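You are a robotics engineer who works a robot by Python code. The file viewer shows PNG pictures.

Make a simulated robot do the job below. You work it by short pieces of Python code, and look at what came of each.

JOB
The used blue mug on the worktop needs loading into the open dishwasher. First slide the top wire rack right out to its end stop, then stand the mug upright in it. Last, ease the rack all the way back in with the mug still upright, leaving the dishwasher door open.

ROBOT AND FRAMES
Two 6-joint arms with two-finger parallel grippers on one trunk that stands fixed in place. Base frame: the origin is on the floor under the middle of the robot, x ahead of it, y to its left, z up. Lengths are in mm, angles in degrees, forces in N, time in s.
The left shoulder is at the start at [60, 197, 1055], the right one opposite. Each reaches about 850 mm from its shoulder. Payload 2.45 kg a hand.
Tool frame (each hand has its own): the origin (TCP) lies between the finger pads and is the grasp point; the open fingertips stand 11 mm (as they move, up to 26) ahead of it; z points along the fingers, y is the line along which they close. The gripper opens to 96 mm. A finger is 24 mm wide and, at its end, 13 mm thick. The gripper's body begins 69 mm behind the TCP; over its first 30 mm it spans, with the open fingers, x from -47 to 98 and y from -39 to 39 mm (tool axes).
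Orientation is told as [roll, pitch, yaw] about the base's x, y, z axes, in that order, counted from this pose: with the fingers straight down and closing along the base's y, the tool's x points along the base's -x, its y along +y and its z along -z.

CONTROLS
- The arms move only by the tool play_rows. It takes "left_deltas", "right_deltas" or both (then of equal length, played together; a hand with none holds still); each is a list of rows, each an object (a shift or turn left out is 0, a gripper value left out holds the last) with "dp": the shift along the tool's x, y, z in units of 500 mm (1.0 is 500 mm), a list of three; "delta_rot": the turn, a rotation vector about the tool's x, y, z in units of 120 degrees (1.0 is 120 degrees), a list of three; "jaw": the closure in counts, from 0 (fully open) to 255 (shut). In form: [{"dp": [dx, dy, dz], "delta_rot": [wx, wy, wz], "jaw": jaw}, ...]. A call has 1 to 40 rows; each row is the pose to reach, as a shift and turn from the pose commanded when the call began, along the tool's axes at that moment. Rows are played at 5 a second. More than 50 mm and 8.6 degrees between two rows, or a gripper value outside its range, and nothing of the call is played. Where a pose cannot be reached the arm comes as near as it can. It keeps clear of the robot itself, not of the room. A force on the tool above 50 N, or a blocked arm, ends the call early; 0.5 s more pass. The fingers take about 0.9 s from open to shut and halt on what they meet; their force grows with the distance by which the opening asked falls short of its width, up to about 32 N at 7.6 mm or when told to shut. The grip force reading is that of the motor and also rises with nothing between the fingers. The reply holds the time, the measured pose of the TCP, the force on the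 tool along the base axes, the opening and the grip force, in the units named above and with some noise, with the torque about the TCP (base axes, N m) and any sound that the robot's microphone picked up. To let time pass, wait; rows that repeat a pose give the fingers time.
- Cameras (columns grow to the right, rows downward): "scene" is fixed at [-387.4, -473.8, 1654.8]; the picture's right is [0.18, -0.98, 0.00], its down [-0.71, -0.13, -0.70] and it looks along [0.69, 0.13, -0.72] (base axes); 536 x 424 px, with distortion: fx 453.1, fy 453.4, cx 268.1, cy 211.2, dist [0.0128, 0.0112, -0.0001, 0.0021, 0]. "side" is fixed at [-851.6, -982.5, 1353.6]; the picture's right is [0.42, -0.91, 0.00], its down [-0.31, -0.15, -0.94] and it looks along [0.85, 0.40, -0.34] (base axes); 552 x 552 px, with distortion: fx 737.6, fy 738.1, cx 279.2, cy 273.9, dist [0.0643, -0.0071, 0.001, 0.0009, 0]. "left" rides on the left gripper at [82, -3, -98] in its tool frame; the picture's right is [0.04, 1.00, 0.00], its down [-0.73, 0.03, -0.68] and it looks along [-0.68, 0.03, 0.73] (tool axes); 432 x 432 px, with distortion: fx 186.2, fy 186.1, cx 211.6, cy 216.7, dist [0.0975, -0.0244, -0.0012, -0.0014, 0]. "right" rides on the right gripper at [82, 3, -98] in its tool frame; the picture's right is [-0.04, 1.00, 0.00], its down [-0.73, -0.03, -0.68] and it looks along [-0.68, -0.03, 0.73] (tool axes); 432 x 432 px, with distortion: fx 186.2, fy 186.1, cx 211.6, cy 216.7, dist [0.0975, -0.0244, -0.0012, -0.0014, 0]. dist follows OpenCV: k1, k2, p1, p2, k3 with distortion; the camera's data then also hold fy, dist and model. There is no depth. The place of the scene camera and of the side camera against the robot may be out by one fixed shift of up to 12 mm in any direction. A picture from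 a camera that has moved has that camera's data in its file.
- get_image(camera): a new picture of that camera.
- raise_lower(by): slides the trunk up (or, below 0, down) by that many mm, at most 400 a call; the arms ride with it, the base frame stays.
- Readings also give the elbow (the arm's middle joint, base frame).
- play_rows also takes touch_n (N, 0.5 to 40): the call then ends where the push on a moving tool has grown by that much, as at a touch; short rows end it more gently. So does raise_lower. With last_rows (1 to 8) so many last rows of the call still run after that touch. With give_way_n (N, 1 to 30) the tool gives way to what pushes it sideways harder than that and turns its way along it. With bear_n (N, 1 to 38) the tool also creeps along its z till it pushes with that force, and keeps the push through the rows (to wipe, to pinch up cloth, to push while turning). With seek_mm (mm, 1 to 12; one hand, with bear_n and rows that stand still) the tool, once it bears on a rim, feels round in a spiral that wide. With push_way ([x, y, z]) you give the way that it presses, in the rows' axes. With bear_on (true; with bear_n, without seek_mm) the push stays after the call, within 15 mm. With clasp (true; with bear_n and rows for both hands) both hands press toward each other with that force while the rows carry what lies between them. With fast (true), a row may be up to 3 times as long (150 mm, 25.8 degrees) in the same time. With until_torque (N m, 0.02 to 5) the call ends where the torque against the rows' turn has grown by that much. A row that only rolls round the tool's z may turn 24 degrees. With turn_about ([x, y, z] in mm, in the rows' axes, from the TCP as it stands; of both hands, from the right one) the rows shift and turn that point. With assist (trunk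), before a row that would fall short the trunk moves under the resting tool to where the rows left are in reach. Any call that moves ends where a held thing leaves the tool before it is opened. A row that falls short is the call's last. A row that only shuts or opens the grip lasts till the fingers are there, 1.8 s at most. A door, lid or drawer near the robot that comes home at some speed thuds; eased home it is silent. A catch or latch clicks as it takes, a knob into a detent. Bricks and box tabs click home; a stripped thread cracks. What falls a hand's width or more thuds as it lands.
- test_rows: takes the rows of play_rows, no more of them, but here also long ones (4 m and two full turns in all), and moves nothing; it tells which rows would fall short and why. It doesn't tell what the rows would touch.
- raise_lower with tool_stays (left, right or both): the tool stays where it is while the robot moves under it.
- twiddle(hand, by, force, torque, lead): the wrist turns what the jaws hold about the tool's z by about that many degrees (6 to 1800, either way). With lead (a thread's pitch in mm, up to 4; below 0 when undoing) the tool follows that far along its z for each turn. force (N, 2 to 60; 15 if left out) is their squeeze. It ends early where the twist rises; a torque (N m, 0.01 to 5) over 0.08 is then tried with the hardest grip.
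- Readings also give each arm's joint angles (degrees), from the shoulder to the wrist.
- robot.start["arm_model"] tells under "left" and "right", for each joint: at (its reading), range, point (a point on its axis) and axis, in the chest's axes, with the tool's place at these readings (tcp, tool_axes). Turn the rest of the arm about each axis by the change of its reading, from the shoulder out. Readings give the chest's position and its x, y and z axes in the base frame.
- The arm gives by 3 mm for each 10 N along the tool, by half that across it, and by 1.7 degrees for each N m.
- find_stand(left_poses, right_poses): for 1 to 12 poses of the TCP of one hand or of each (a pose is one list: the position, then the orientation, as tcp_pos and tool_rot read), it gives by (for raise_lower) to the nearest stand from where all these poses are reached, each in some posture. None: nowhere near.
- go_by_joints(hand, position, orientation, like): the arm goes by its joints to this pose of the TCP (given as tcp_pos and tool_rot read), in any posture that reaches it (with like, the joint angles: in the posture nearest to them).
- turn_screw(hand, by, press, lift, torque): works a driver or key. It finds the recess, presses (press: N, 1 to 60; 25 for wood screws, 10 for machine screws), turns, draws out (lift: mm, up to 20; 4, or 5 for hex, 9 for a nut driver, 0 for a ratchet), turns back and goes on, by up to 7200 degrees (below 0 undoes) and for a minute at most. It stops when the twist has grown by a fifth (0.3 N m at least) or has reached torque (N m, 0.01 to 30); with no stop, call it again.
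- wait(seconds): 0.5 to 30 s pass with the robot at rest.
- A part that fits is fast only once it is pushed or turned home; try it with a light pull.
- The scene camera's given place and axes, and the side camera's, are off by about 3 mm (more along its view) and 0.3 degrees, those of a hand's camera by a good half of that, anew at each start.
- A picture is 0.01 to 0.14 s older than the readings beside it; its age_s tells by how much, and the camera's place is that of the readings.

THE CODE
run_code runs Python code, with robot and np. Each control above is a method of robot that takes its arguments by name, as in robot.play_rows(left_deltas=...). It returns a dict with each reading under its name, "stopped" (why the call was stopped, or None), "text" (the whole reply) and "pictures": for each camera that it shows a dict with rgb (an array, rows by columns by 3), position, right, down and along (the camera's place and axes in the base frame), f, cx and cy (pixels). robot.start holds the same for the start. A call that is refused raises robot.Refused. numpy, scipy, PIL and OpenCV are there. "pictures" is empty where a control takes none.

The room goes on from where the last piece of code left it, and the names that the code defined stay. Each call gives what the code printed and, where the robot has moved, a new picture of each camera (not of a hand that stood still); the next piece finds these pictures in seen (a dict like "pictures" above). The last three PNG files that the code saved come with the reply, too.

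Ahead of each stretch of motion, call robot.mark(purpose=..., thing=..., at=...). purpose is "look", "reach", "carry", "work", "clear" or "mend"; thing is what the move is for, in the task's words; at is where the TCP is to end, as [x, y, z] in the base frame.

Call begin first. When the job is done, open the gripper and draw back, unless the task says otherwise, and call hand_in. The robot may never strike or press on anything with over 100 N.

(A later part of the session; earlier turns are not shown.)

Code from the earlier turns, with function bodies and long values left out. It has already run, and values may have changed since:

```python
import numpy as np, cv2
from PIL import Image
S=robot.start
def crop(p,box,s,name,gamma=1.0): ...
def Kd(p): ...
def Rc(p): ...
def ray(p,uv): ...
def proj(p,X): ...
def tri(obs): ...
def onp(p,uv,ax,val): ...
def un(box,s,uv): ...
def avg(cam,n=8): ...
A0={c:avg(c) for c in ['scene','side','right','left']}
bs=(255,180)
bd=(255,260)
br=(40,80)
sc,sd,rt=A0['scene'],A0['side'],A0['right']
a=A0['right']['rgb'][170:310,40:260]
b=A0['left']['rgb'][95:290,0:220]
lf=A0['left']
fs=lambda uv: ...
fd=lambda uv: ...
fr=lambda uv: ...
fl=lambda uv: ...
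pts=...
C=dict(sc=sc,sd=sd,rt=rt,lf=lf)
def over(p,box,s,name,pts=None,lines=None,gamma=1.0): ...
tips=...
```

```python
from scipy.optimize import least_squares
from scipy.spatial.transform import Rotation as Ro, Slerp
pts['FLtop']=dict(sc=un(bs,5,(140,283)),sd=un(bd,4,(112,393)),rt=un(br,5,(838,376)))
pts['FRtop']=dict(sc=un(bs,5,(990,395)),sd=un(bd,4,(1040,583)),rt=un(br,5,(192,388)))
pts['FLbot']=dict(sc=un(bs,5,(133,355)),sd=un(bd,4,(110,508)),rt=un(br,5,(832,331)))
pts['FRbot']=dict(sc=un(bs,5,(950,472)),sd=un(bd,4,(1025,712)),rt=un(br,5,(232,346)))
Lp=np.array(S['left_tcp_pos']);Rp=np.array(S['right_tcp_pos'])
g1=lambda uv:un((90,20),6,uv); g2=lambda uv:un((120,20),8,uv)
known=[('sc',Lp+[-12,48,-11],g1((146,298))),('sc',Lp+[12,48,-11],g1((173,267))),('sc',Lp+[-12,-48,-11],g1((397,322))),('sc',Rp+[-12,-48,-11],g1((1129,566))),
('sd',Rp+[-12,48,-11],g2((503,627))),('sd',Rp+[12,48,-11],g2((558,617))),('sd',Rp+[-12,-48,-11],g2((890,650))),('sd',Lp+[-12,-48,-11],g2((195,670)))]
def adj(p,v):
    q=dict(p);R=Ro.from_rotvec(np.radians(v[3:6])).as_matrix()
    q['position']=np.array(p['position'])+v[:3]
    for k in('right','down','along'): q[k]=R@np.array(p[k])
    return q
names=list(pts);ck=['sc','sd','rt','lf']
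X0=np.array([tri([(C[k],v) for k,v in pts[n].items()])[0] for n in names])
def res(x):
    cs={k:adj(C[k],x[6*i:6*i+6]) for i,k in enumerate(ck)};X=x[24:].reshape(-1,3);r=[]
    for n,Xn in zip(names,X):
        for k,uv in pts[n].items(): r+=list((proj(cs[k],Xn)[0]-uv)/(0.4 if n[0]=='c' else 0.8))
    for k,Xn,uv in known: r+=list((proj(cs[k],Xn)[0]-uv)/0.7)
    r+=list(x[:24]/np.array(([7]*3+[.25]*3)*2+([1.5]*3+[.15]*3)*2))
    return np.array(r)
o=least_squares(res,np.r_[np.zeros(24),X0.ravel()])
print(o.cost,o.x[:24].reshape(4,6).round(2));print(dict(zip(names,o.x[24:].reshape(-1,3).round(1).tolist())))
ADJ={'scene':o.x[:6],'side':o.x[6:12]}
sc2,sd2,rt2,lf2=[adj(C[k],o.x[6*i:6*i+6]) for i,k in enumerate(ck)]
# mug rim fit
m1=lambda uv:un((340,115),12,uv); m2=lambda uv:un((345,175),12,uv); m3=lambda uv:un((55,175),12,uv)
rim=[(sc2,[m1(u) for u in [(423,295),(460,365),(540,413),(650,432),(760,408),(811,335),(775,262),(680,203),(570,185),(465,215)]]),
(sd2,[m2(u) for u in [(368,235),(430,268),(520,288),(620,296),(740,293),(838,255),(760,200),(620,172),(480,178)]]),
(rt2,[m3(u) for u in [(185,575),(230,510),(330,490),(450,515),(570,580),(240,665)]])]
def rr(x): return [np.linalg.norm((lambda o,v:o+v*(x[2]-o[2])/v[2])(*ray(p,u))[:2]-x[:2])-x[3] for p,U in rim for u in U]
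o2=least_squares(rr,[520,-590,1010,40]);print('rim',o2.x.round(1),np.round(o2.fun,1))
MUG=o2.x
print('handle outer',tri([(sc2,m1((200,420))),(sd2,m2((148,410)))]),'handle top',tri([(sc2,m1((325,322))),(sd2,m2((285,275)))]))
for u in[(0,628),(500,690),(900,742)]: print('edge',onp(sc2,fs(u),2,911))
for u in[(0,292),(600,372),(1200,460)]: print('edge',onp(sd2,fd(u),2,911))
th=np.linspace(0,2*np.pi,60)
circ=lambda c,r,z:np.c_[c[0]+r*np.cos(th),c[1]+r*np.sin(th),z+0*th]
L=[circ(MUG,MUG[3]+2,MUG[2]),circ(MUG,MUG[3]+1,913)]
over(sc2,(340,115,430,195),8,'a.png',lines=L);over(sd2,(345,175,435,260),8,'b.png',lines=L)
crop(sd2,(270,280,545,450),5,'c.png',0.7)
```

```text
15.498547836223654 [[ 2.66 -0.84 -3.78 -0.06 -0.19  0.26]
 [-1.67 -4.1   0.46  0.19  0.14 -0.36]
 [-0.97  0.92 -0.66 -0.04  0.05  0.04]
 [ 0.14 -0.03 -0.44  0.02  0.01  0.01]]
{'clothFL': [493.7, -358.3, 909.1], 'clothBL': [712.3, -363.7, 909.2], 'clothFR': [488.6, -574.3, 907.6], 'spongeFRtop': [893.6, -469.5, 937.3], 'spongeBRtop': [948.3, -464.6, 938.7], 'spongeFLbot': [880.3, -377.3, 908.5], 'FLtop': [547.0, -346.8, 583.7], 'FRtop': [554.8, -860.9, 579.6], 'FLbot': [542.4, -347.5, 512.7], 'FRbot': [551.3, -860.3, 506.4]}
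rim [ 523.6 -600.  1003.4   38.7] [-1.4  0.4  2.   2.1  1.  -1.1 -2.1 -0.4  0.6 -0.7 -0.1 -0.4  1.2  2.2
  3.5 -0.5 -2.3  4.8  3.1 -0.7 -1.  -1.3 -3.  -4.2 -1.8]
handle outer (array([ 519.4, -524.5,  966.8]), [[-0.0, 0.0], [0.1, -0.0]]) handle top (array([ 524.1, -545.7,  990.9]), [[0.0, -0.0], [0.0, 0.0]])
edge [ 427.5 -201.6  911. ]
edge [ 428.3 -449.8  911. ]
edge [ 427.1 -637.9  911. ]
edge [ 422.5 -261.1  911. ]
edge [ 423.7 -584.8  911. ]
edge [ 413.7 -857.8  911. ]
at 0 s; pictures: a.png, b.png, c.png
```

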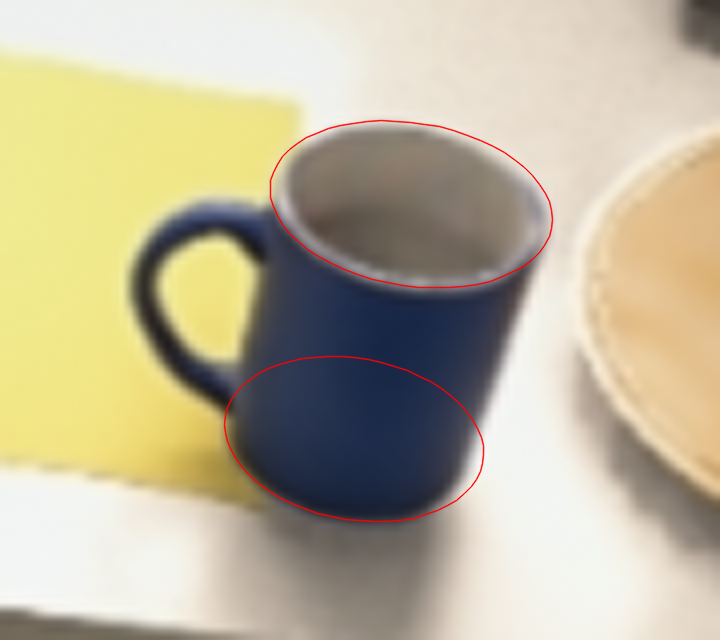

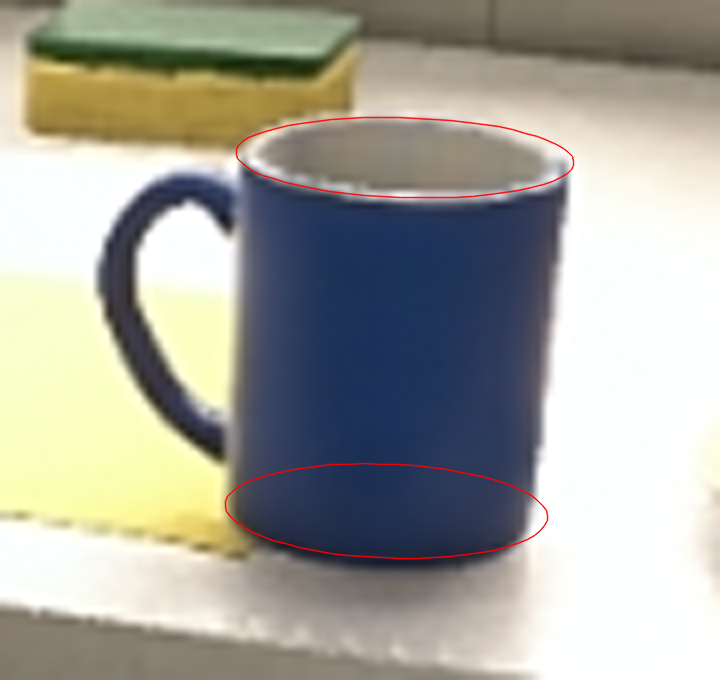

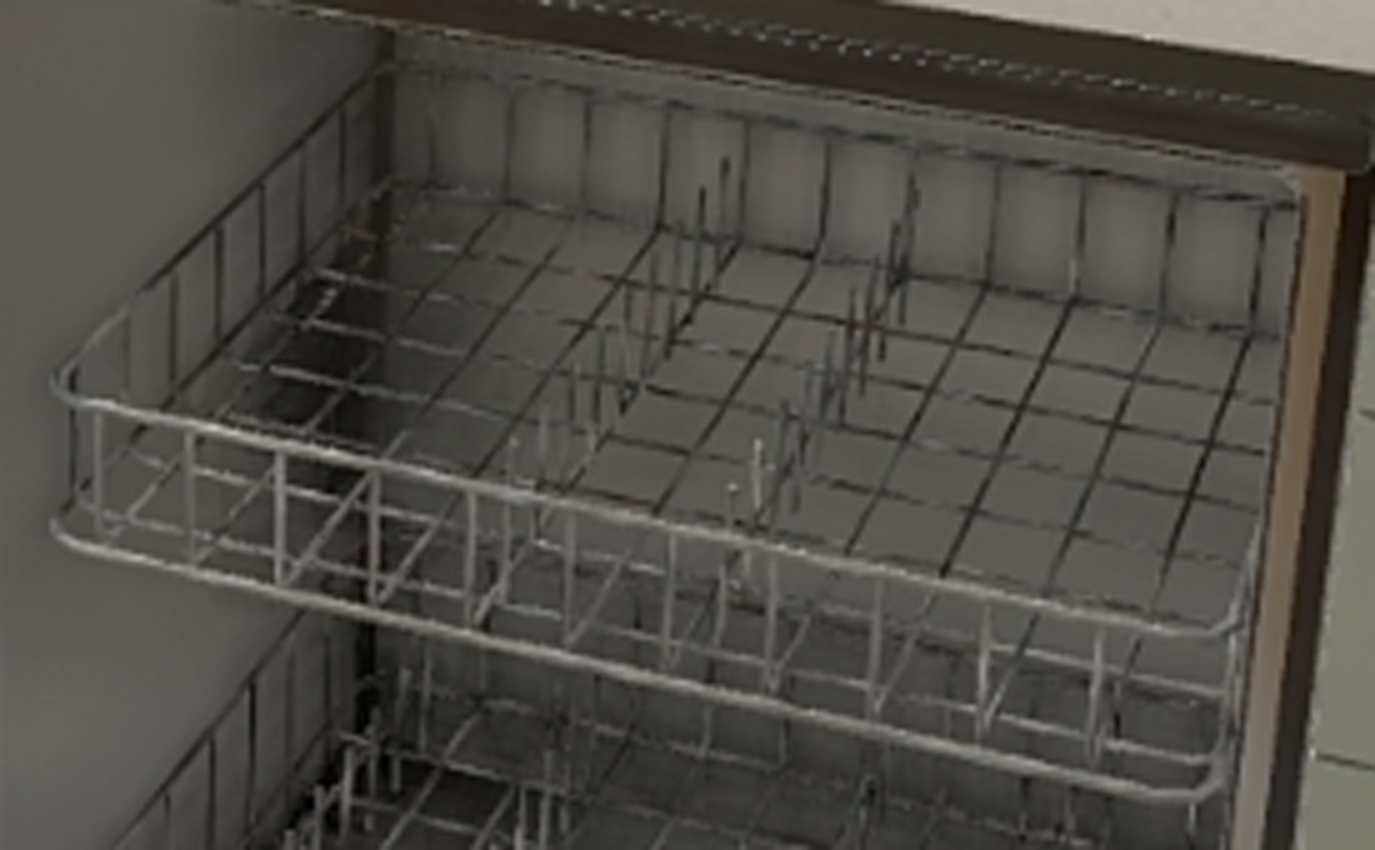

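```python
h=lambda uv:un((270,280),5,uv)
# front rails: fit as lines parallel to y
def fitrail(obs):
    def r(x):
        out=[]
        for p,uv in obs:
            o,v=ray(p,uv); n=np.cross(v,[0,1,0]); n/=np.linalg.norm(n); out.append(n@(np.array([x[0],0,x[1]])-o))
        return out
    o=least_squares(r,[540,580]);return o.x.round(1),np.round(o.fun,1)
print('top',fitrail([(sd2,h(u)) for u in[(190,425),(571,504),(987,595)]]+[(sc2,un(bs,5,u)) for u in[(200,292),(520,340),(800,380)]]+[(rt2,un(br,5,u)) for u in[(330,383),(560,379),(760,373)]]))
print('bot',fitrail([(sd2,h(u)) for u in[(190,573),(571,657),(987,752)]]+[(sc2,un(bs,5,u)) for u in[(200,368),(520,418),(800,459)]]+[(rt2,un(br,5,u)) for u in[(330,342),(560,339),(760,331)]]))
for u in [(97,408),(190,425),(280,445),(375,463),(470,483),(571,504),(671,527),(773,548),(878,570),(987,595),(1098,618)]: print(onp(sd2,h(u),0,543))
print('scene verticals')
for u in [(172,288),(243,298),(313,309),(385,320),(457,330),(530,342),(605,352),(680,362),(753,373),(830,384),(908,394)]: print(onp(sc2,un(bs,5,u),0,543))
print('back',[onp(sd2,h(u),2,582) for u in[(512,82),(830,130),(1172,186)]])
print('opening top',onp(sd2,un(bd,4,(60,55)),0,480),onp(sd2,un(bd,4,(1100,220)),0,480))
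print('opening BL',tri([(sc2,un(bs,5,(75,715))),(sd2,un(bd,4,(45,1090)))]))
AM=S['arm_model']['right']
JI=[0,1,3,4,5,6]
def fk(q,chestz=1053.7,am=AM,allp=False):
    T=np.eye(4);P=[]
    for k,i in enumerate(JI):
        a=np.array(am['axis'][i]);a=a/np.linalg.norm(a);p=np.array(am['point'][i])
        P.append(T[:3,:3]@p+T[:3,3])
        R=Ro.from_rotvec(a*np.radians(q[k]-am['at'][i])).as_matrix()
        M=np.eye(4);M[:3,:3]=R;M[:3,3]=p-R@p;T=T@M
    off=np.array([0.7,0.9,chestz])
    pos=T[:3,:3]@np.array(am['tcp'])+T[:3,3]+off
    R=T[:3,:3]@np.array(am['tool_axes']).T
    return (pos,R,np.array(P)+off) if allp else (pos,R)
R0=np.diag([-1.,1,-1])
def RPY(r): return Ro.from_euler('xyz',r,degrees=True).as_matrix()@R0
def toRPY(R): return Ro.from_matrix(R@R0).as_euler('xyz',degrees=True)
lo=np.array([AM['range'][i][0] for i in JI]);hi=np.array([AM['range'][i][1] for i in JI])
def ik(pos,R,q0,cz=1053.7):
    def r(q):
        p,Rq=fk(q,cz);return np.r_[p-pos,300*Ro.from_matrix(Rq@R.T).as_rotvec()]
    o=least_squares(r,np.clip(q0,lo+.01,hi-.01),bounds=(lo,hi));return o.x,np.linalg.norm(o.fun)
q0=np.array([AM['at'][i] for i in JI])
def Rt(tilt,yaw): # fingers leaning toward +x by tilt
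    return Ro.from_euler('y',-tilt,degrees=True).as_matrix()@RPY([0,0,yaw])
np.set_printoptions(suppress=True,linewidth=200)
for cz in(1054,950,880):
  for yaw in(90,-90):
    print('cz',cz,'yaw',yaw)
    for n,p,t in[('mug',[524,-599,975],0),('mugup',[524,-599,1050],0),('mug30',[524,-599,1050],30),('place',[280,-450,590],0),('in45',[543,-580,582],45),('out45',[140,-580,582],45),('in60',[543,-580,582],60),('out60',[140,-580,582],60),('in30',[543,-580,582],30)]:
        qq=q0.copy();qq[5]=-yaw
        q,e=ik(np.array(p,float),Rt(t,yaw),qq,cz);print('  ',n,q.round(0),round(e,1),'elbow',fk(q,cz,allp=True)[2][2].round(0))
```

```text
top (array([547.2, 578.9]), array([-1.3, -1.1,  0.6,  0.2,  1.7,  1.8, -1.2, -0.8, -0.1]))
bot (array([544.8, 505.8]), array([ 0.1, -0.5, -0.2, -0.8,  1.1,  1. , -0.9, -1. ,  1.2]))
[ 543.  -364.6  581.5]
[ 543.  -410.9  582.6]
[ 543.  -454.8  581.9]
[ 543.  -500.2  582.7]
[ 543.  -544.5  582.5]
[ 543.  -590.5  582.5]
[ 543.  -635.   581.4]
[ 543.  -679.3  581.5]
[ 543.  -723.8  581.5]
[ 543.  -768.9  580.5]
[ 543.  -813.6  580.6]
scene verticals
[ 543.  -369.2  583.4]
[ 543.  -413.8  583.5]
[ 543.  -457.5  582.5]
[ 543.  -502.   581.8]
[ 543.  -546.1  582. ]
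[ 543.  -590.6  580.5]
[ 543.  -635.7  581.1]
[ 543.  -680.3  581.7]
[ 543.  -723.5  581.1]
[ 543.  -768.5  581.1]
[ 543.  -813.4  582.1]
back [array([1006.6, -413.4,  582. ]), array([1010.3, -591.8,  582. ]), array([1008.3, -770.8,  582. ])]
opening top [ 480.  -347.3  815.1] [ 480.  -876.1  813.4]
opening BL (array([ 508.9, -316.1,  116. ]), [[0.1, -0.1], [-0.2, 0.1]])
cz 1054 yaw 90
   mug [  35.   58.   13.  -16.   96. -129.] 5.0 elbow [ 308. -411. 1131.]
   mugup [  33.   52.   13.  -17.  100. -129.] 22.2 elbow [ 300. -404. 1169.]
   mug30 [  42.   28.   63.    8.   55. -140.] 0.0 elbow [ 200. -409. 1276.]
   place [  56.   61.  110. -124.   13.  -23.] 0.0 elbow [ 234. -482. 1094.]
   in45 [  55.   84.   48. -101.  -27.  -41.] 0.0 elbow [ 252. -456.  961.]
   out45 [  99.   70.   86. -102.  -49.  -85.] 0.0 elbow [   7. -527. 1020.]
   in60 [ 59.  90.  43. -84. -41. -58.] 0.0 elbow [ 232. -453.  921.]
   out60 [ 103.   79.   74. -105.  -66.  -83.] 0.0 elbow [ -16. -513.  970.]
   in30 [  51.   83.   42. -150.  -23.    9.] 0.0 elbow [ 273. -443.  970.]
cz 1054 yaw -90
   mug [ 35.  58.  13. -16.  96.  51.] 5.0 elbow [ 308. -411. 1131.]
   mugup [ 33.  52.  13. -17. 100.  51.] 22.1 elbow [ 300. -404. 1169.]
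   mug30 [42. 28. 63.  8. 55. 40.] 0.0 elbow [ 200. -409. 1276.]
   place [  56.   61.  110. -124.   13.  157.] 0.0 elbow [ 234. -482. 1093.]
   in45 [  55.   84.   48. -101.  -27.  139.] 0.0 elbow [ 252. -456.  961.]
   out45 [  99.   70.   86. -102.  -49.   95.] 0.0 elbow [   7. -527. 1020.]
   in60 [ 59.  90.  43. -84. -41. 122.] 0.0 elbow [ 232. -453.  921.]
   out60 [ 103.   79.   74. -105.  -66.   97.] 0.0 elbow [ -16. -513.  970.]
   in30 [  51.   80.   51. -134.  -18.  172.] 16.0 elbow [ 269. -451.  987.]
cz 950 yaw 90
   mug [  32.   50.   13.  -18.  102. -129.] 30.7 elbow [ 296. -401. 1078.]
   mugup [  30.   44.   13.  -19.  106. -128.] 57.0 elbow [ 284. -391. 1111.]
   mug30 [  38.   30.   38.    5.   76. -133.] 0.0 elbow [ 216. -405. 1165.]
   place [ 53.  43. 122. -96.  12. -49.] 0.0 elbow [ 214. -461. 1091.]
   in45 [ 53.  65.  71. -93. -25. -48.] 0.0 elbow [ 251. -473.  969.]
   out45 [ 100.   53.  102. -103.  -49.  -84.] 0.0 elbow [  10. -522. 1019.]
   in60 [ 57.  69.  71. -75. -41. -69.] 0.0 elbow [ 237. -482.  938.]
   out60 [ 104.   61.   94. -105.  -66.  -85.] 0.0 elbow [ -15. -524.  972.]
   in30 [  49.   64.   64. -149.  -20.    9.] 0.0 elbow [ 270. -459.  977.]
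cz 950 yaw -90
   mug [ 32.  50.  13. -18. 102.  51.] 30.6 elbow [ 296. -401. 1078.]
   mugup [ 30.  44.  13. -19. 106.  52.] 57.0 elbow [ 284. -391. 1111.]
   mug30 [38. 30. 38.  5. 76. 47.] 0.0 elbow [ 216. -405. 1165.]
   place [ 52.  43. 122. -96.  12. 132.] 0.0 elbow [ 214. -461. 1091.]
   in45 [ 53.  65.  71. -93. -25. 132.] 0.0 elbow [ 251. -473.  969.]
   out45 [ 100.   53.  102. -103.  -49.   96.] 0.0 elbow [  10. -522. 1019.]
   in60 [ 57.  69.  71. -75. -41. 111.] 0.0 elbow [ 237. -482.  938.]
   out60 [ 104.   61.   94. -105.  -66.   95.] 0.0 elbow [ -15. -524.  972.]
   in30 [  49.   63.   70. -132.  -16.  172.] 16.2 elbow [ 265. -462.  985.]
cz 880 yaw 90
   mug [  30.   44.   13.  -19.  105. -129.] 55.0 elbow [ 285. -391. 1039.]
   mugup [  27.   39.   13.  -21.  108. -128.] 86.9 elbow [ 271. -380. 1069.]
   mug30 [  36.   36.   13.    3.   93. -130.] 17.4 elbow [ 244. -406. 1070.]
   place [ 50.  30. 127. -62.  14. -81.] 0.0 elbow [ 188. -433. 1083.]
   in45 [ 51.  54.  79. -97. -24. -43.] 0.0 elbow [ 242. -468.  961.]
   out45 [ 101.   41.  110. -107.  -51.  -79.] 0.0 elbow [  15. -503. 1014.]
   in60 [ 56.  58.  81. -74. -40. -68.] 0.0 elbow [ 231. -482.  935.]
   out60 [ 105.   49.  103. -107.  -67.  -83.] 0.0 elbow [ -11. -513.  969.]
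   in30 [  47.   54.   72.   26.   22. -164.] 0.0 elbow [ 260. -454.  966.]
cz 880 yaw -90
   mug [ 30.  44.  13. -19. 105.  51.] 55.0 elbow [ 285. -391. 1039.]
   mugup [ 27.  39.  13. -21. 108.  52.] 86.9 elbow [ 272. -380. 1069.]
   mug30 [36. 36. 13.  3. 93. 50.] 17.4 elbow [ 244. -406. 1070.]
   place [ 50.  30. 127. -62.  14.  99.] 0.0 elbow [ 189. -433. 1083.]
   in45 [ 51.  54.  79. -97. -24. 137.] 0.0 elbow [ 242. -468.  961.]
   out45 [ 101.   41.  110. -107.  -51.  101.] 0.0 elbow [  15. -503. 1014.]
   in60 [ 56.  58.  81. -74. -40. 112.] 0.0 elbow [ 231. -482.  935.]
   out60 [ 105.   49.  103. -107.  -67.   97.] 0.0 elbow [ -11. -513.  969.]
   in30 [47. 54. 72. 26. 22. 16.] 0.0 elbow [ 260. -454.  966.]
at 0 s; pictures: none, as the robot has not moved
```

```python
def bez(P):
    P=np.array(P,float);n=len(P)-1
    from math import comb
    return lambda t:sum(comb(n,i)*t**i*(1-t)**(n-i)*P[i] for i in range(n+1))
def ss(t,a=0,b=1):
    t=np.clip((t-a)/(b-a),0,1);return t*t*(3-2*t)
def slerp(Ra,Rb,t): return Ro.from_rotvec(Ro.from_matrix(Rb@Ra.T).as_rotvec()*t).as_matrix()@Ra
def sample(f,vmm=42,vdeg=7,ramp=3):
    ts=np.linspace(0,1,400);Q=[f(t) for t in ts]
    c=np.r_[0,np.cumsum([max(np.linalg.norm(b[0]-a[0])/vmm,np.degrees(Ro.from_matrix(b[1]@a[1].T).magnitude())/vdeg,1e-9) for a,b in zip(Q,Q[1:])])]
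    n=1
    while True:
        w=np.array([min(1,(i+1)/(ramp+.5),(n-i)/(ramp+.5)) for i in range(n)])
        if w.sum()>=c[-1]:break
        n+=1
    return [f(np.interp(s,c,ts)) for s in np.cumsum(w)/w.sum()*c[-1]]
def mkrows(path,base):
    p0,Rb=base;rows=[]
    for q in path:
        r={'dp':(Rb.T@(q[0]-p0)/500).tolist(),'delta_rot':(np.degrees(Ro.from_matrix(Rb.T@q[1]).as_rotvec())/120).tolist()}
        if len(q)>2 and q[2] is not None:r['jaw']=int(round(q[2]))
        rows.append(r)
    return rows
def meas(r): return np.array(r['right_tcp_pos'],float),RPY(r['right_tool_rot'])
def qof(r): return np.array(r['right_joint angles'])[JI]
def show(r):
    print('stopped:',r['stopped'],'| t',r['time_s'])
    print('\n'.join(l for l in r['text'].split('\n') if not l.startswith('left_') and not l.startswith('chest axes')))
def sim(path,q,cz=1053.7):
    for w in path:
        q,e=ik(w[0],w[1],q,cz);P=fk(q,cz,allp=True)[2]
        print(w[0].round(0),q.round(0),round(e,1),'el',P[2].round(0),'wr',P[4].round(0))
    return q
CMD=meas(S)
RR=Rt(55,-90);RAIL=np.array([546.,-568,580])
PRE=RAIL-RR[:,2]*75
B=bez([CMD[0],[320,-560,1130],[230,-568,800],PRE])
path=sample(lambda t:(B(t),slerp(CMD[1],RR,ss(t,0,.85)),120*ss(t,.3,.8)))
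print(len(path));sim(path,q0)
print(robot.test_rows(right_deltas=mkrows(path,CMD))['text'])
print(robot.test_rows(right_deltas=mkrows(path+[(RAIL-[d,0,0],RR) for d in range(0,500,50)],CMD))['text'])
```

```text
24
[ 304. -329. 1204.] [ -1. -12.  98. -20.  95.  -1.] 0.0 el [  23. -311. 1369.] wr [ 304. -329. 1426.]
[ 305. -350. 1196.] [  5. -12.  98. -20.  92.  -6.] 0.0 el [  24. -308. 1371.] wr [ 304. -352. 1417.]
[ 305. -381. 1179.] [ 14. -12.  98. -18.  88. -12.] 0.0 el [  26. -303. 1373.] wr [ 300. -387. 1401.]
[ 305. -414. 1156.] [ 25. -11.  99. -13.  82. -18.] 0.0 el [  33. -299. 1375.] wr [ 290. -427. 1376.]
[ 304. -441. 1130.] [ 35. -10. 101.  -8.  75. -22.] 0.0 el [  42. -300. 1375.] wr [ 277. -463. 1349.]
[ 303. -462. 1105.] [ 43.  -8. 102.  -2.  70. -26.] 0.0 el [  51. -304. 1374.] wr [ 262. -491. 1321.]
[ 302. -478. 1081.] [ 49.  -6. 104.   4.  65. -29.] 0.0 el [  60. -311. 1372.] wr [ 248. -514. 1293.]
[ 301. -492. 1058.] [ 55.  -4. 106.  11.  61. -33.] 0.0 el [  67. -321. 1368.] wr [ 233. -532. 1265.]
[ 301. -504. 1034.] [ 59.  -1. 108.  18.  57. -36.] 0.0 el [  74. -334. 1362.] wr [ 219. -547. 1235.]
[ 301. -514. 1010.] [ 63.   2. 109.  25.  53. -40.] 0.0 el [  80. -348. 1355.] wr [ 205. -559. 1205.]
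[ 302. -524.  985.] [ 67.   5. 111.  33.  50. -44.] 0.0 el [  85. -365. 1346.] wr [ 192. -568. 1173.]
[ 304. -532.  960.] [ 70.   9. 113.  41.  48. -49.] 0.0 el [  90. -383. 1334.] wr [ 181. -574. 1139.]
[ 307. -539.  933.] [ 72.  13. 114.  50.  46. -54.] 0.0 el [  94. -403. 1319.] wr [ 171. -577. 1104.]
[ 311. -546.  904.] [ 74.  18. 115.  60.  44. -61.] 0.0 el [  98. -424. 1300.] wr [ 164. -579. 1067.]
[ 318. -551.  873.] [ 75.  23. 115.  71.  44. -67.] 0.0 el [ 103. -447. 1276.] wr [ 160. -578. 1027.]
[ 327. -557.  838.] [ 75.  30. 114.  81.  45. -74.] 0.0 el [ 110. -470. 1245.] wr [ 160. -575.  982.]
[ 341. -561.  800.] [ 75.  37. 112.  91.  46. -79.] 0.0 el [ 121. -490. 1208.] wr [ 167. -571.  936.]
[ 358. -564.  764.] [ 74.  45. 108.  98.  47. -83.] 0.0 el [ 134. -504. 1171.] wr [ 179. -568.  894.]
[ 379. -566.  729.] [ 72.  51. 103. 103.  47. -84.] 0.0 el [ 149. -511. 1134.] wr [ 198. -566.  857.]
[ 404. -567.  697.] [ 69.  57.  97. 105.  46. -84.] 0.0 el [ 167. -512. 1101.] wr [ 222. -567.  824.]
[ 431. -568.  667.] [ 67.  63.  89. 107.  45. -83.] 0.0 el [ 185. -509. 1068.] wr [ 250. -568.  794.]
[ 457. -568.  644.] [ 64.  68.  82. 107.  43. -80.] 0.0 el [ 201. -502. 1041.] wr [ 275. -568.  771.]
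[ 475. -568.  630.] [ 63.  72.  77. 106.  42. -78.] 0.0 el [ 211. -495. 1022.] wr [ 294. -568.  757.]
[ 485. -568.  623.] [ 62.  73.  74. 106.  41. -76.] 0.0 el [ 216. -492. 1013.] wr [ 303. -568.  750.]
every row is in reach
every row is in reach
at 0 s; pictures: scene, side
```

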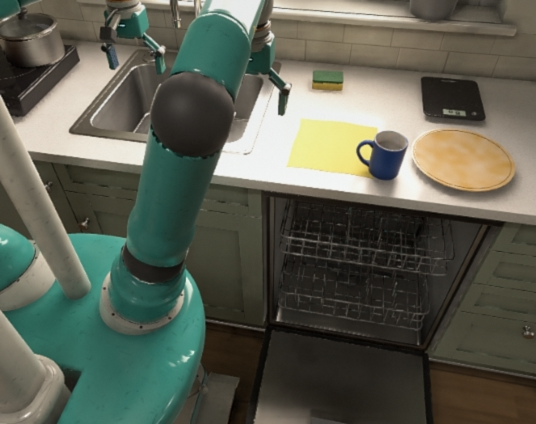

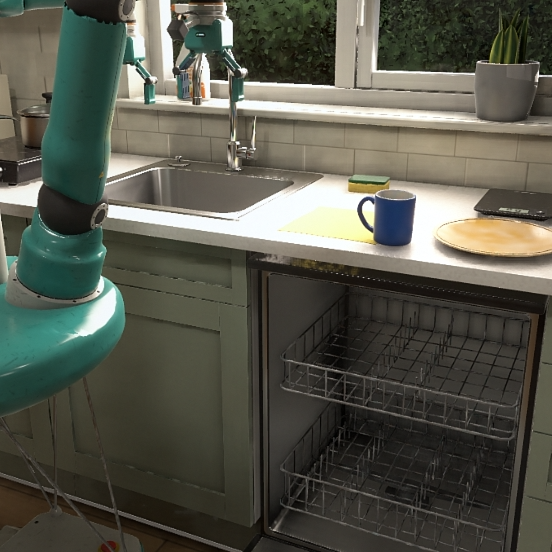

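```python
robot.mark(purpose='reach',thing='top wire rack',at=RAIL.tolist())
r=robot.play_rows(right_deltas=mkrows(path,CMD));show(r)
CMD=(path[-1][0],path[-1][1])
```

```text
stopped: None | t 5.9
time_s: 5.9
right_tcp_pos: [484.9, -565.1, 623.1]
right_tool_rot: [55.1, 0.1, -90.0]
right_contact_force: [-0.1, -0.8, -0.2]
right_ft_torque: [0.02, 0.0, -0.01]
right_finger_gap: 51.6
right_grip_force: 0.0
right_joint angles: [61.7, 72.8, 0.0, 75.3, 107.1, 41.1, -77.2]
right_elbow: [216.8, -493.2, 1015.8]
right joints allow a turn about the tool's z of: [250.0, -90.0]
trunk travel left (down, up): [-530.0, 60.0]
chest position: [0.8, 0.8, 1053.7]
at 6 s; pictures: scene, right, side
```

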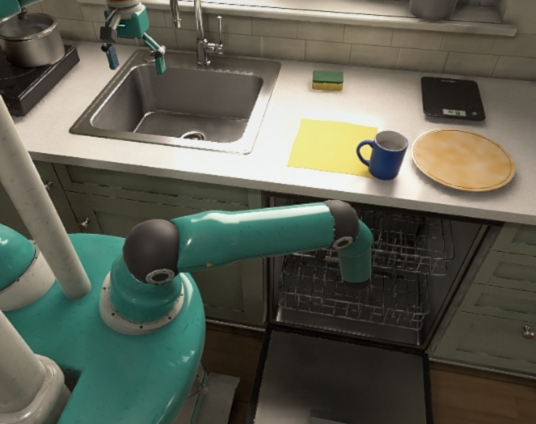

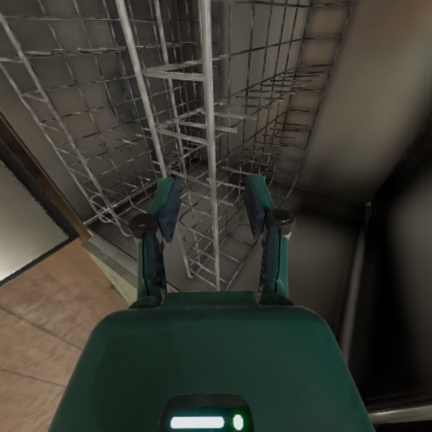

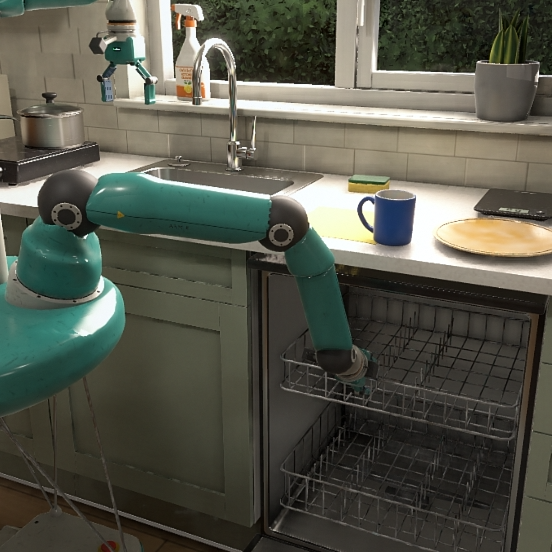

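```python
H1=avg('right');r1=robot.get_image(camera='right');print({k:v for k,v in r1.items() if k.startswith('right')},H1['position'])
ys=-590.5+44.6*np.arange(-5,6)
L=[np.linspace([546,-400,580],[546,-860,580],20),np.linspace([546,-400,506],[546,-860,506],20)]+[np.linspace([546,y,580],[546,y,506],5) for y in ys[:-1]]
over(H1,(100,0,330,300),4,'a.png',lines=L,gamma=.7)
over(H1,(100,0,330,300),4,'b.png',gamma=.7)
```

```text
{} [ 407.4 -484.8  683.3]
at 6 s; pictures: a.png, b.png
```

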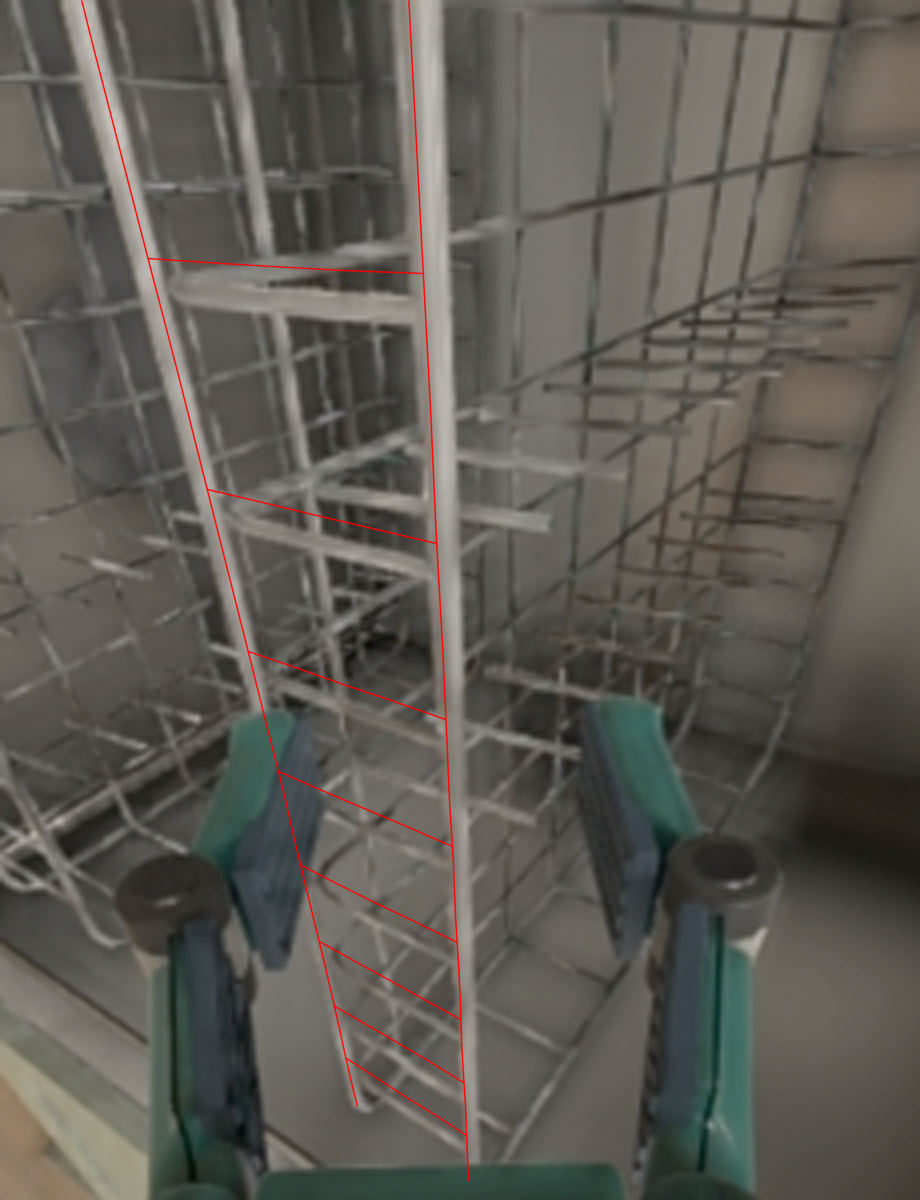

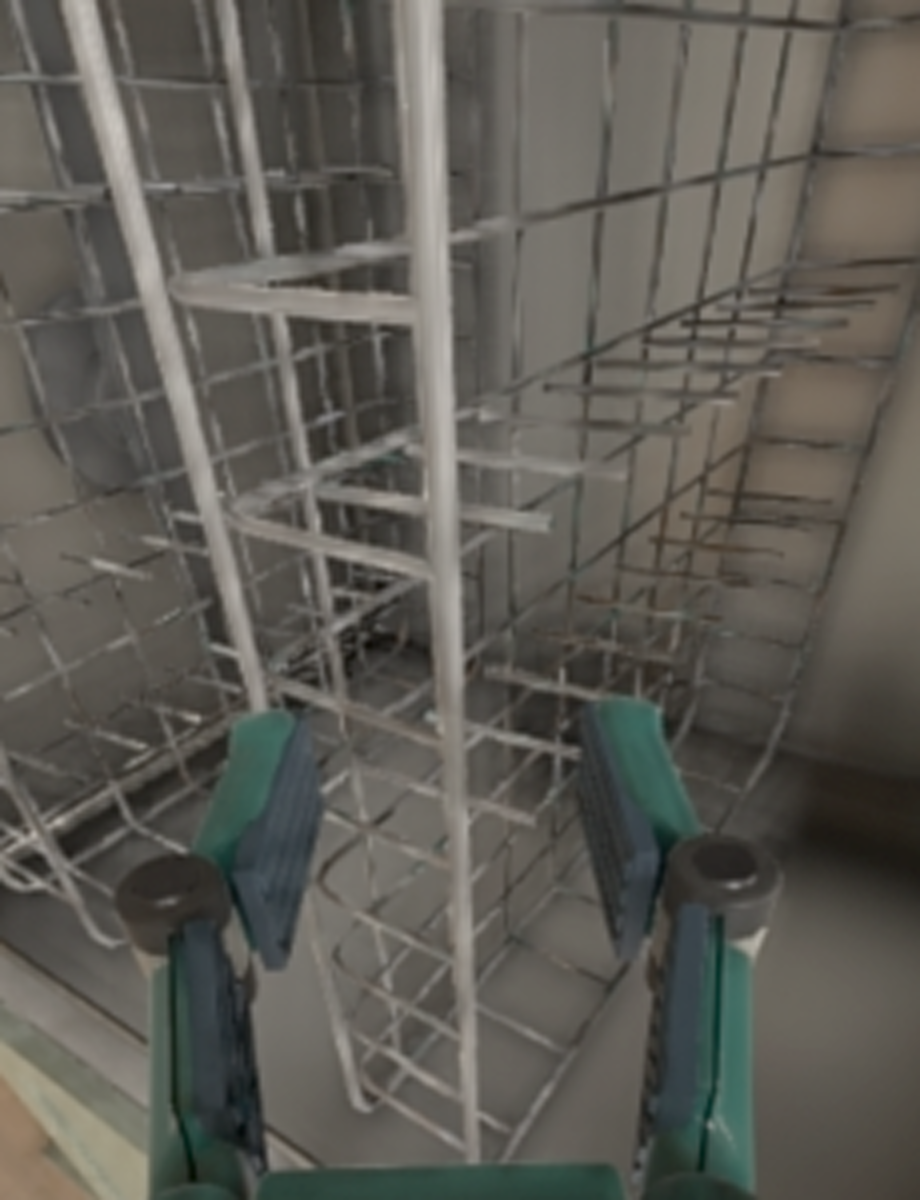

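```python
k=lambda uv:un((100,0),4,uv)
for X in(540,544,548):
    Q=np.array([onp(H1,k(u),0,X) for u in[(430,314),(443,572),(451,742),(457,866),(461,960),(465,1035),(469,1098),(472,1152)]]);print(X,Q[:,1],Q[:,2],np.diff(Q[:,1]).mean())
print(r['right_tcp_pos'],fk(qof(r))[0], H1['position']-RPY(r['right_tool_rot'])@[82,3,-98])
print(S['right_tcp_pos'],fk(q0)[0], rt['position']-RPY(S['right_tool_rot'])@[82,3,-98])
print([onp(H1,k(u),2,510) for u in[(322,492),(408,450),(480,415),(545,386),(600,362),(645,340),(685,322),(720,305),(745,293)]])
print([onp(H1,k(u),2,510) for u in[(340,772),(425,715),(487,672),(578,598),(620,567),(650,540),(683,515),(708,493)]])
```

```text
540 [-505.8 -549.  -592.2 -635.9 -679.2 -722.4 -766.4 -811.8] [585.6 585.8 585.9 586.1 586.  586.3 586.9 587.3] -43.71428571428571
544 [-506.4 -551.  -595.4 -640.4 -685.1 -729.6 -774.9 -821.7] [582.7 582.9 583.  583.1 583.  583.3 584.  584.4] -45.04285714285715
548 [-507.  -552.9 -598.7 -645.  -691.  -736.8 -783.4 -831.5] [579.7 580.  580.  580.2 580.1 580.4 581.1 581.5] -46.357142857142854
[484.9, -565.1, 623.1] [ 484.2823539  -565.09865376  625.49550513] [ 486.05844622 -566.69771973  624.626221  ]
[303.2, -318.0, 1208.0] [ 302.  -316.8 1209.7] [ 304.92883293 -319.1        1208.55703234]
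[array([ 584. , -555.7,  510. ]), array([ 626.8, -554.4,  510. ]), array([ 670.1, -553.5,  510. ]), array([ 716.8, -553.4,  510. ]), array([ 763.6, -553.7,  510. ]), array([ 808.1, -553.2,  510. ]), array([ 853.7, -553.3,  510. ]), array([ 898.9, -553. ,  510. ]), array([ 934.9, -552.8,  510. ])]
[array([ 571.3, -649.2,  510. ]), array([ 625.6, -652.5,  510. ]), array([ 674.1, -655.1,  510. ]), array([ 762.4, -653.8,  510. ]), array([ 812.3, -655.1,  510. ]), array([ 851.2, -653.2,  510. ]), array([ 899.7, -653.9,  510. ]), array([ 939.2, -652.5,  510. ])]
at 6 s; pictures: none, as the robot has not moved
```

```python
RAIL=np.array([543.5,-571.5,582.5])
G=RAIL-RR[:,2]*4
base=(meas(r)[0],RR)
path=sample(lambda t:(base[0]+(G-base[0])*t,RR,120),vmm=22,ramp=2)
path+=[(G,RR,255)]
robot.mark(purpose='reach',thing='top wire rack',at=G.tolist())
r=robot.play_rows(right_deltas=mkrows(path,base));show(r)
```

```text
stopped: None | t 8.4
time_s: 8.4
right_tcp_pos: [525.6, -572.1, 582.0]
right_tool_rot: [52.7, 0.1, -90.1]
right_contact_force: [-28.5, 4.3, 1.5]
right_ft_torque: [-0.1, 0.94, 0.17]
right_finger_gap: 27.7
right_grip_force: 31.7
right_joint angles: [58.2, 83.5, 0.0, 55.1, 96.8, 34.7, -61.3]
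right_elbow: [235.9, -464.9, 958.9]
right joints allow a turn about the tool's z of: [230.0, -110.0]
trunk travel left (down, up): [-530.0, 60.0]
chest position: [-1.2, 0.5, 1053.0]
at 8 s; pictures: scene, right, side
```

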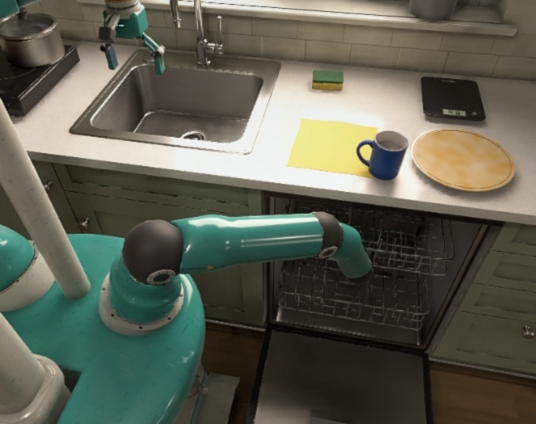

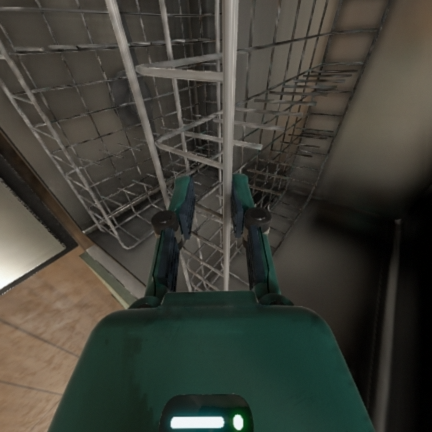

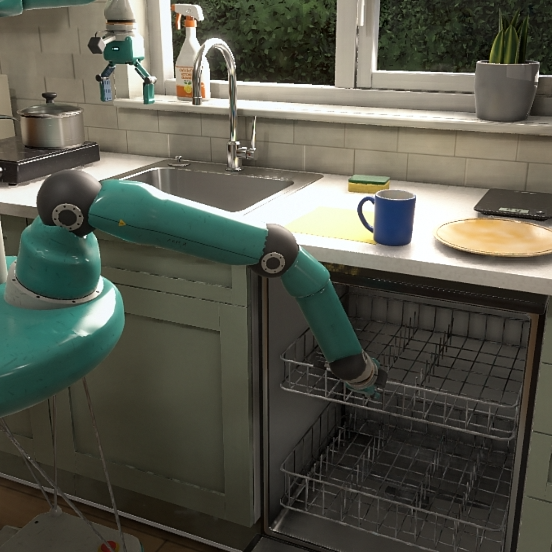

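```python
H2=avg('right');D2=adj(avg('side'),ADJ['side'])
over(H2,(130,100,300,300),6,'a.png',gamma=.6)
over(D2,(320,340,420,430),10,'b.png',gamma=.6)
p,R=meas(r)
for sy in(-1,1):
    for z in(26,0,-20): print(sy,z,(p+R@[0,sy*27.7/2,z]).round(1))
F=np.array(r['right_contact_force']);T=np.array(r['right_ft_torque']);print(p+np.cross(F,T)/F.dot(F)*1000)
```

```text
-1 26 [ 537.9 -572.1  555.2]
-1 0 [ 517.2 -572.1  571. ]
-1 -20 [ 501.3 -572.1  583.1]
1 26 [ 554.7 -572.1  577.3]
1 0 [ 534.  -572.1  593. ]
1 -20 [ 518.1 -572.1  605.1]
[ 524.78486416 -566.46367784  550.35496224]
at 8 s; pictures: a.png, b.png
```

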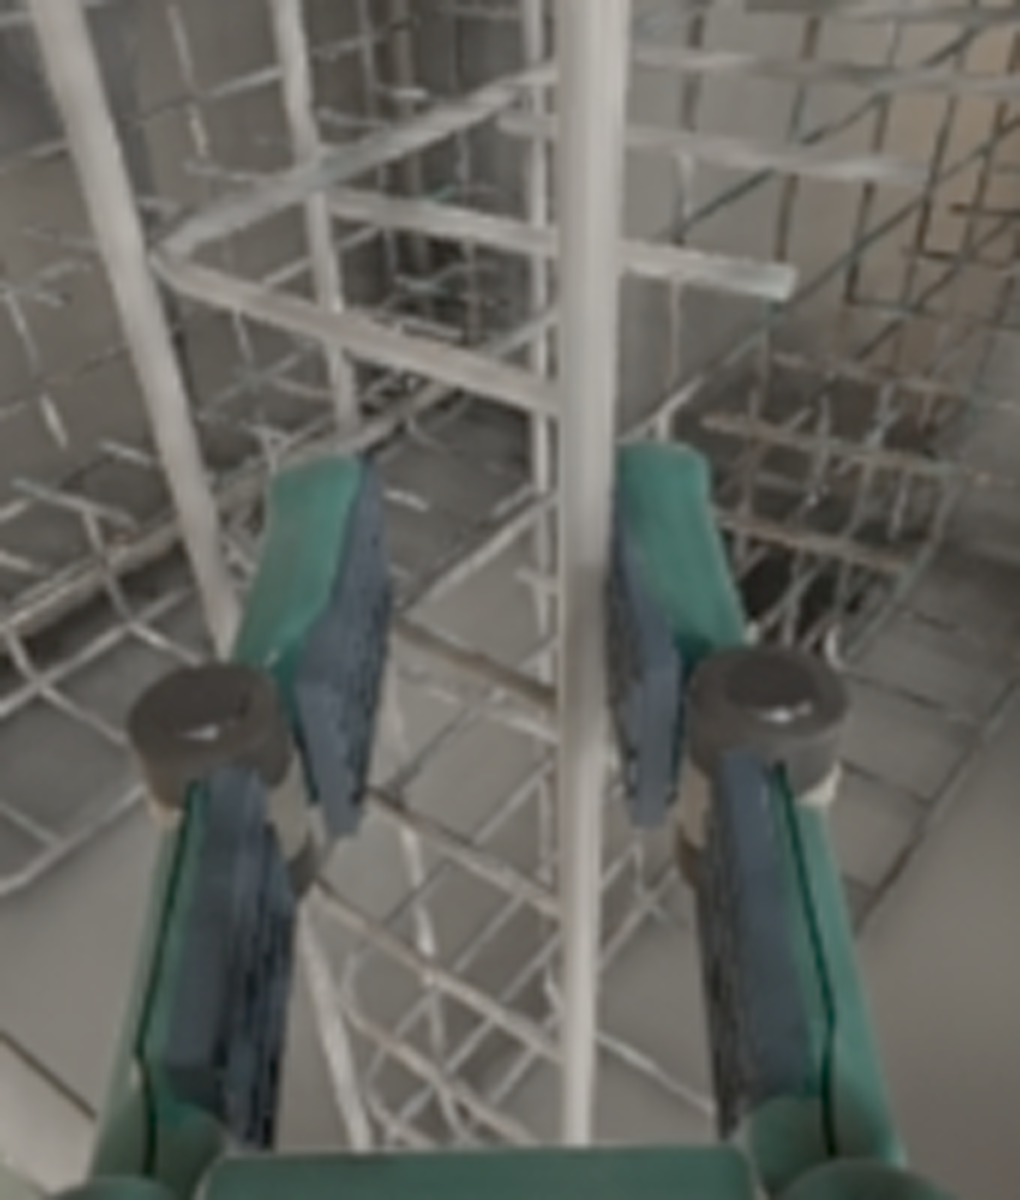

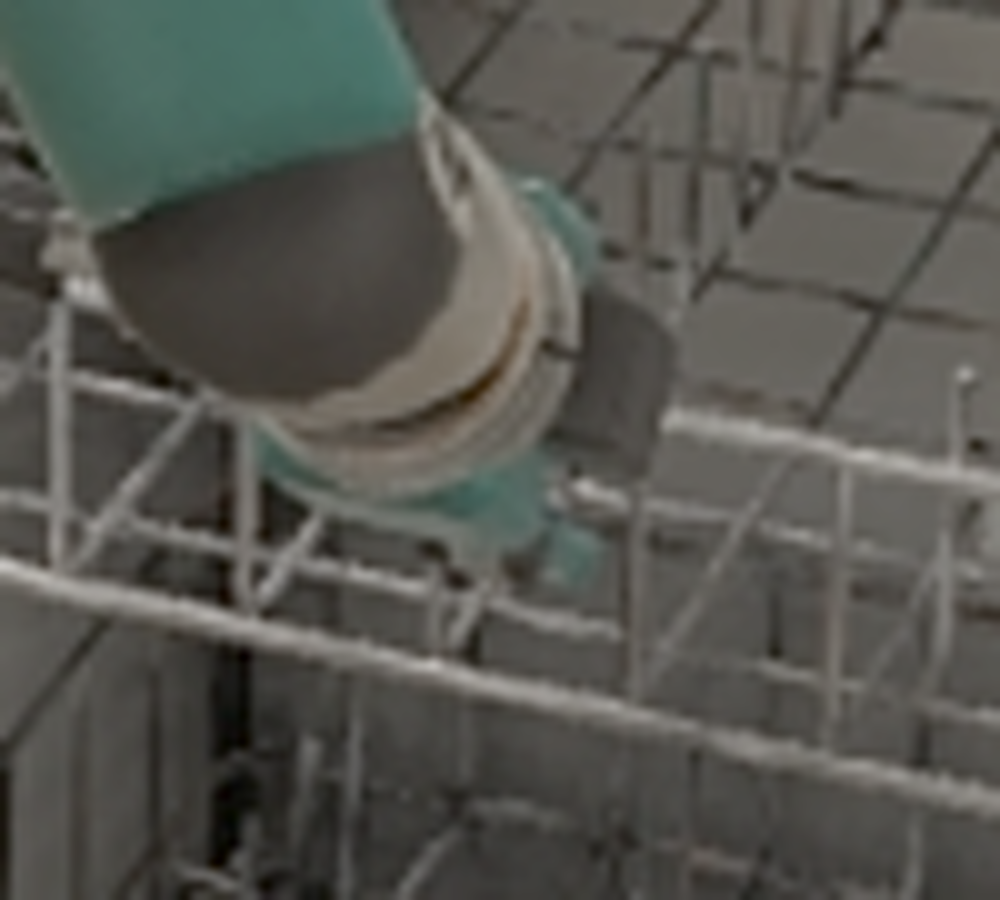

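```python
def grip_pose(th,s,E=np.array([545.5,-571.5,584.5])):
    R=Rt(th,-90);g=(7.5+(26-s)*np.sin(np.radians(th)))/np.cos(np.radians(th))
    return E-s*R[:,2]-g/2*R[:,1],R,g
def clear(q,cz=1053.7):
    pos,R,P=fk(q,cz,allp=True)
    pts_=np.vstack([np.linspace(P[1],P[2],20),np.linspace(P[2],P[3],10),np.linspace(P[3],P[4],30),np.linspace(P[4],pos,30)])
    d1=np.hypot(np.maximum(428-pts_[:,0],0),np.maximum(np.maximum(875-pts_[:,2],pts_[:,2]-910),0)).min()
    d2=np.hypot(np.maximum(465-pts_[:,0],0),np.maximum(np.maximum(810-pts_[:,2],pts_[:,2]-910),0)).min()
    return round(d1),round(d2)
q=qof(r)
for t in(53,45,40,37,34,30):
    p,R,g=grip_pose(t,3);q,e=ik(p,R,q);print(t,p.round(1),round(g,1),q.round(0),round(e,1),clear(q))
for t0,t1 in((38,38),(38,25)):
    q=qof(r);print(t0,t1)
    for d in range(0,500,50):
        p,R,g=grip_pose(t0+(t1-t0)*ss(d,30,250),3);q,e=ik(p-[d,0,0],R,q);print('  ',d,q.round(0),round(e,1),clear(q))
print('underside',onp(sd2,fd((600,432)),0,429))
```

```text
53 [ 530.2 -571.5  569.1] 43.0 [ 58.  87.  50.  95.  35. -59.] 0.0 (134, 144)
45 [ 531.5 -571.5  574.7] 33.6 [ 56.  83.  53.  86.  27. -49.] 0.0 (107, 114)
40 [ 532.4 -571.5  577.4] 29.1 [ 54.  82.  53.  75.  22. -38.] 0.0 (90, 95)
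37 [ 533.  -571.5  578.9] 26.7 [ 53.  81.  52.  65.  21. -28.] 0.0 (80, 83)
34 [ 533.6 -571.5  580.1] 24.6 [ 52.  81.  51.  54.  20. -15.] 0.0 (69, 71)
30 [ 534.5 -571.5  581.6] 21.9 [51. 81. 49. 36. 20.  2.] 0.0 (56, 54)
38 38
   0 [ 54.  81.  53.  69.  21. -31.] 0.0 (83, 87)
   50 [ 58.  76.  66.  86.  22. -53.] 0.0 (118, 129)
   100 [ 63.  73.  75.  96.  25. -68.] 0.0 (158, 168)
   150 [ 68.  70.  82.  99.  28. -77.] 0.0 (201, 207)
   200 [ 73.  69.  87. 100.  31. -83.] 0.0 (245, 247)
   250 [ 79.  68.  90.  97.  34. -87.] 0.0 (290, 286)
   300 [ 85.  67.  92.  93.  36. -88.] 0.0 (335, 326)
   350 [ 92.  67.  92.  87.  39. -89.] 0.0 (376, 365)
   400 [ 98.  67.  91.  81.  41. -88.] 0.0 (395, 405)
   450 [104.  68.  88.  74.  44. -86.] 0.0 (395, 430)
38 25
   0 [ 54.  81.  53.  69.  21. -31.] 0.0 (83, 87)
   50 [ 58.  76.  66.  86.  22. -53.] 0.0 (117, 127)
   100 [ 61.  72.  75.  92.  22. -63.] 0.0 (147, 158)
   150 [ 65.  68.  82.  93.  20. -68.] 0.0 (175, 186)
   200 [ 69.  65.  88.  94.  18. -73.] 0.0 (205, 218)
   250 [ 74.  63.  93.  96.  19. -80.] 0.0 (245, 258)
   300 [ 80.  62.  96.  95.  21. -85.] 0.0 (292, 304)
   350 [ 86.  62.  97.  92.  24. -88.] 0.0 (338, 349)
   400 [ 92.  62.  98.  86.  26. -88.] 0.0 (384, 394)
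   450 [ 99.  62.  96.  79.  28. -87.] 0.0 (395, 430)
underside [ 429.  -584.3  879.1]
at 8 s; pictures: none, as the robot has not moved
```

```python
G2,R2,g=grip_pose(36,2);print(G2,g)
a=np.array([529,-571.5,584.])
path=[(a+(G2-a)*t,slerp(RR,R2,t),150) for t in(.12,.35,.62,.86,1)]+[(G2,R2,255)]
robot.mark(purpose='mend',thing='top wire rack',at=G2.tolist())
r=robot.play_rows(right_deltas=mkrows(path,(G,RR)));show(r)
```

```text
[ 533.52100647 -571.5         578.26888771] 26.707530503377082
stopped: None | t 10.8
time_s: 10.8
right_tcp_pos: [530.2, -575.3, 579.4]
right_tool_rot: [34.5, -0.3, -90.2]
right_contact_force: [0.7, -4.7, -0.9]
right_ft_torque: [0.13, 0.97, 0.09]
right_finger_gap: 22.8
right_grip_force: 31.5
right_joint angles: [52.8, 79.8, 0.0, 53.3, 58.2, 19.1, -20.4]
right_elbow: [264.4, -459.6, 987.6]
right joints allow a turn about the tool's z of: [190.0, -150.0]
trunk travel left (down, up): [-530.0, 60.0]
chest position: [0.9, -0.7, 1053.0]
at 11 s; pictures: scene, right, side
```

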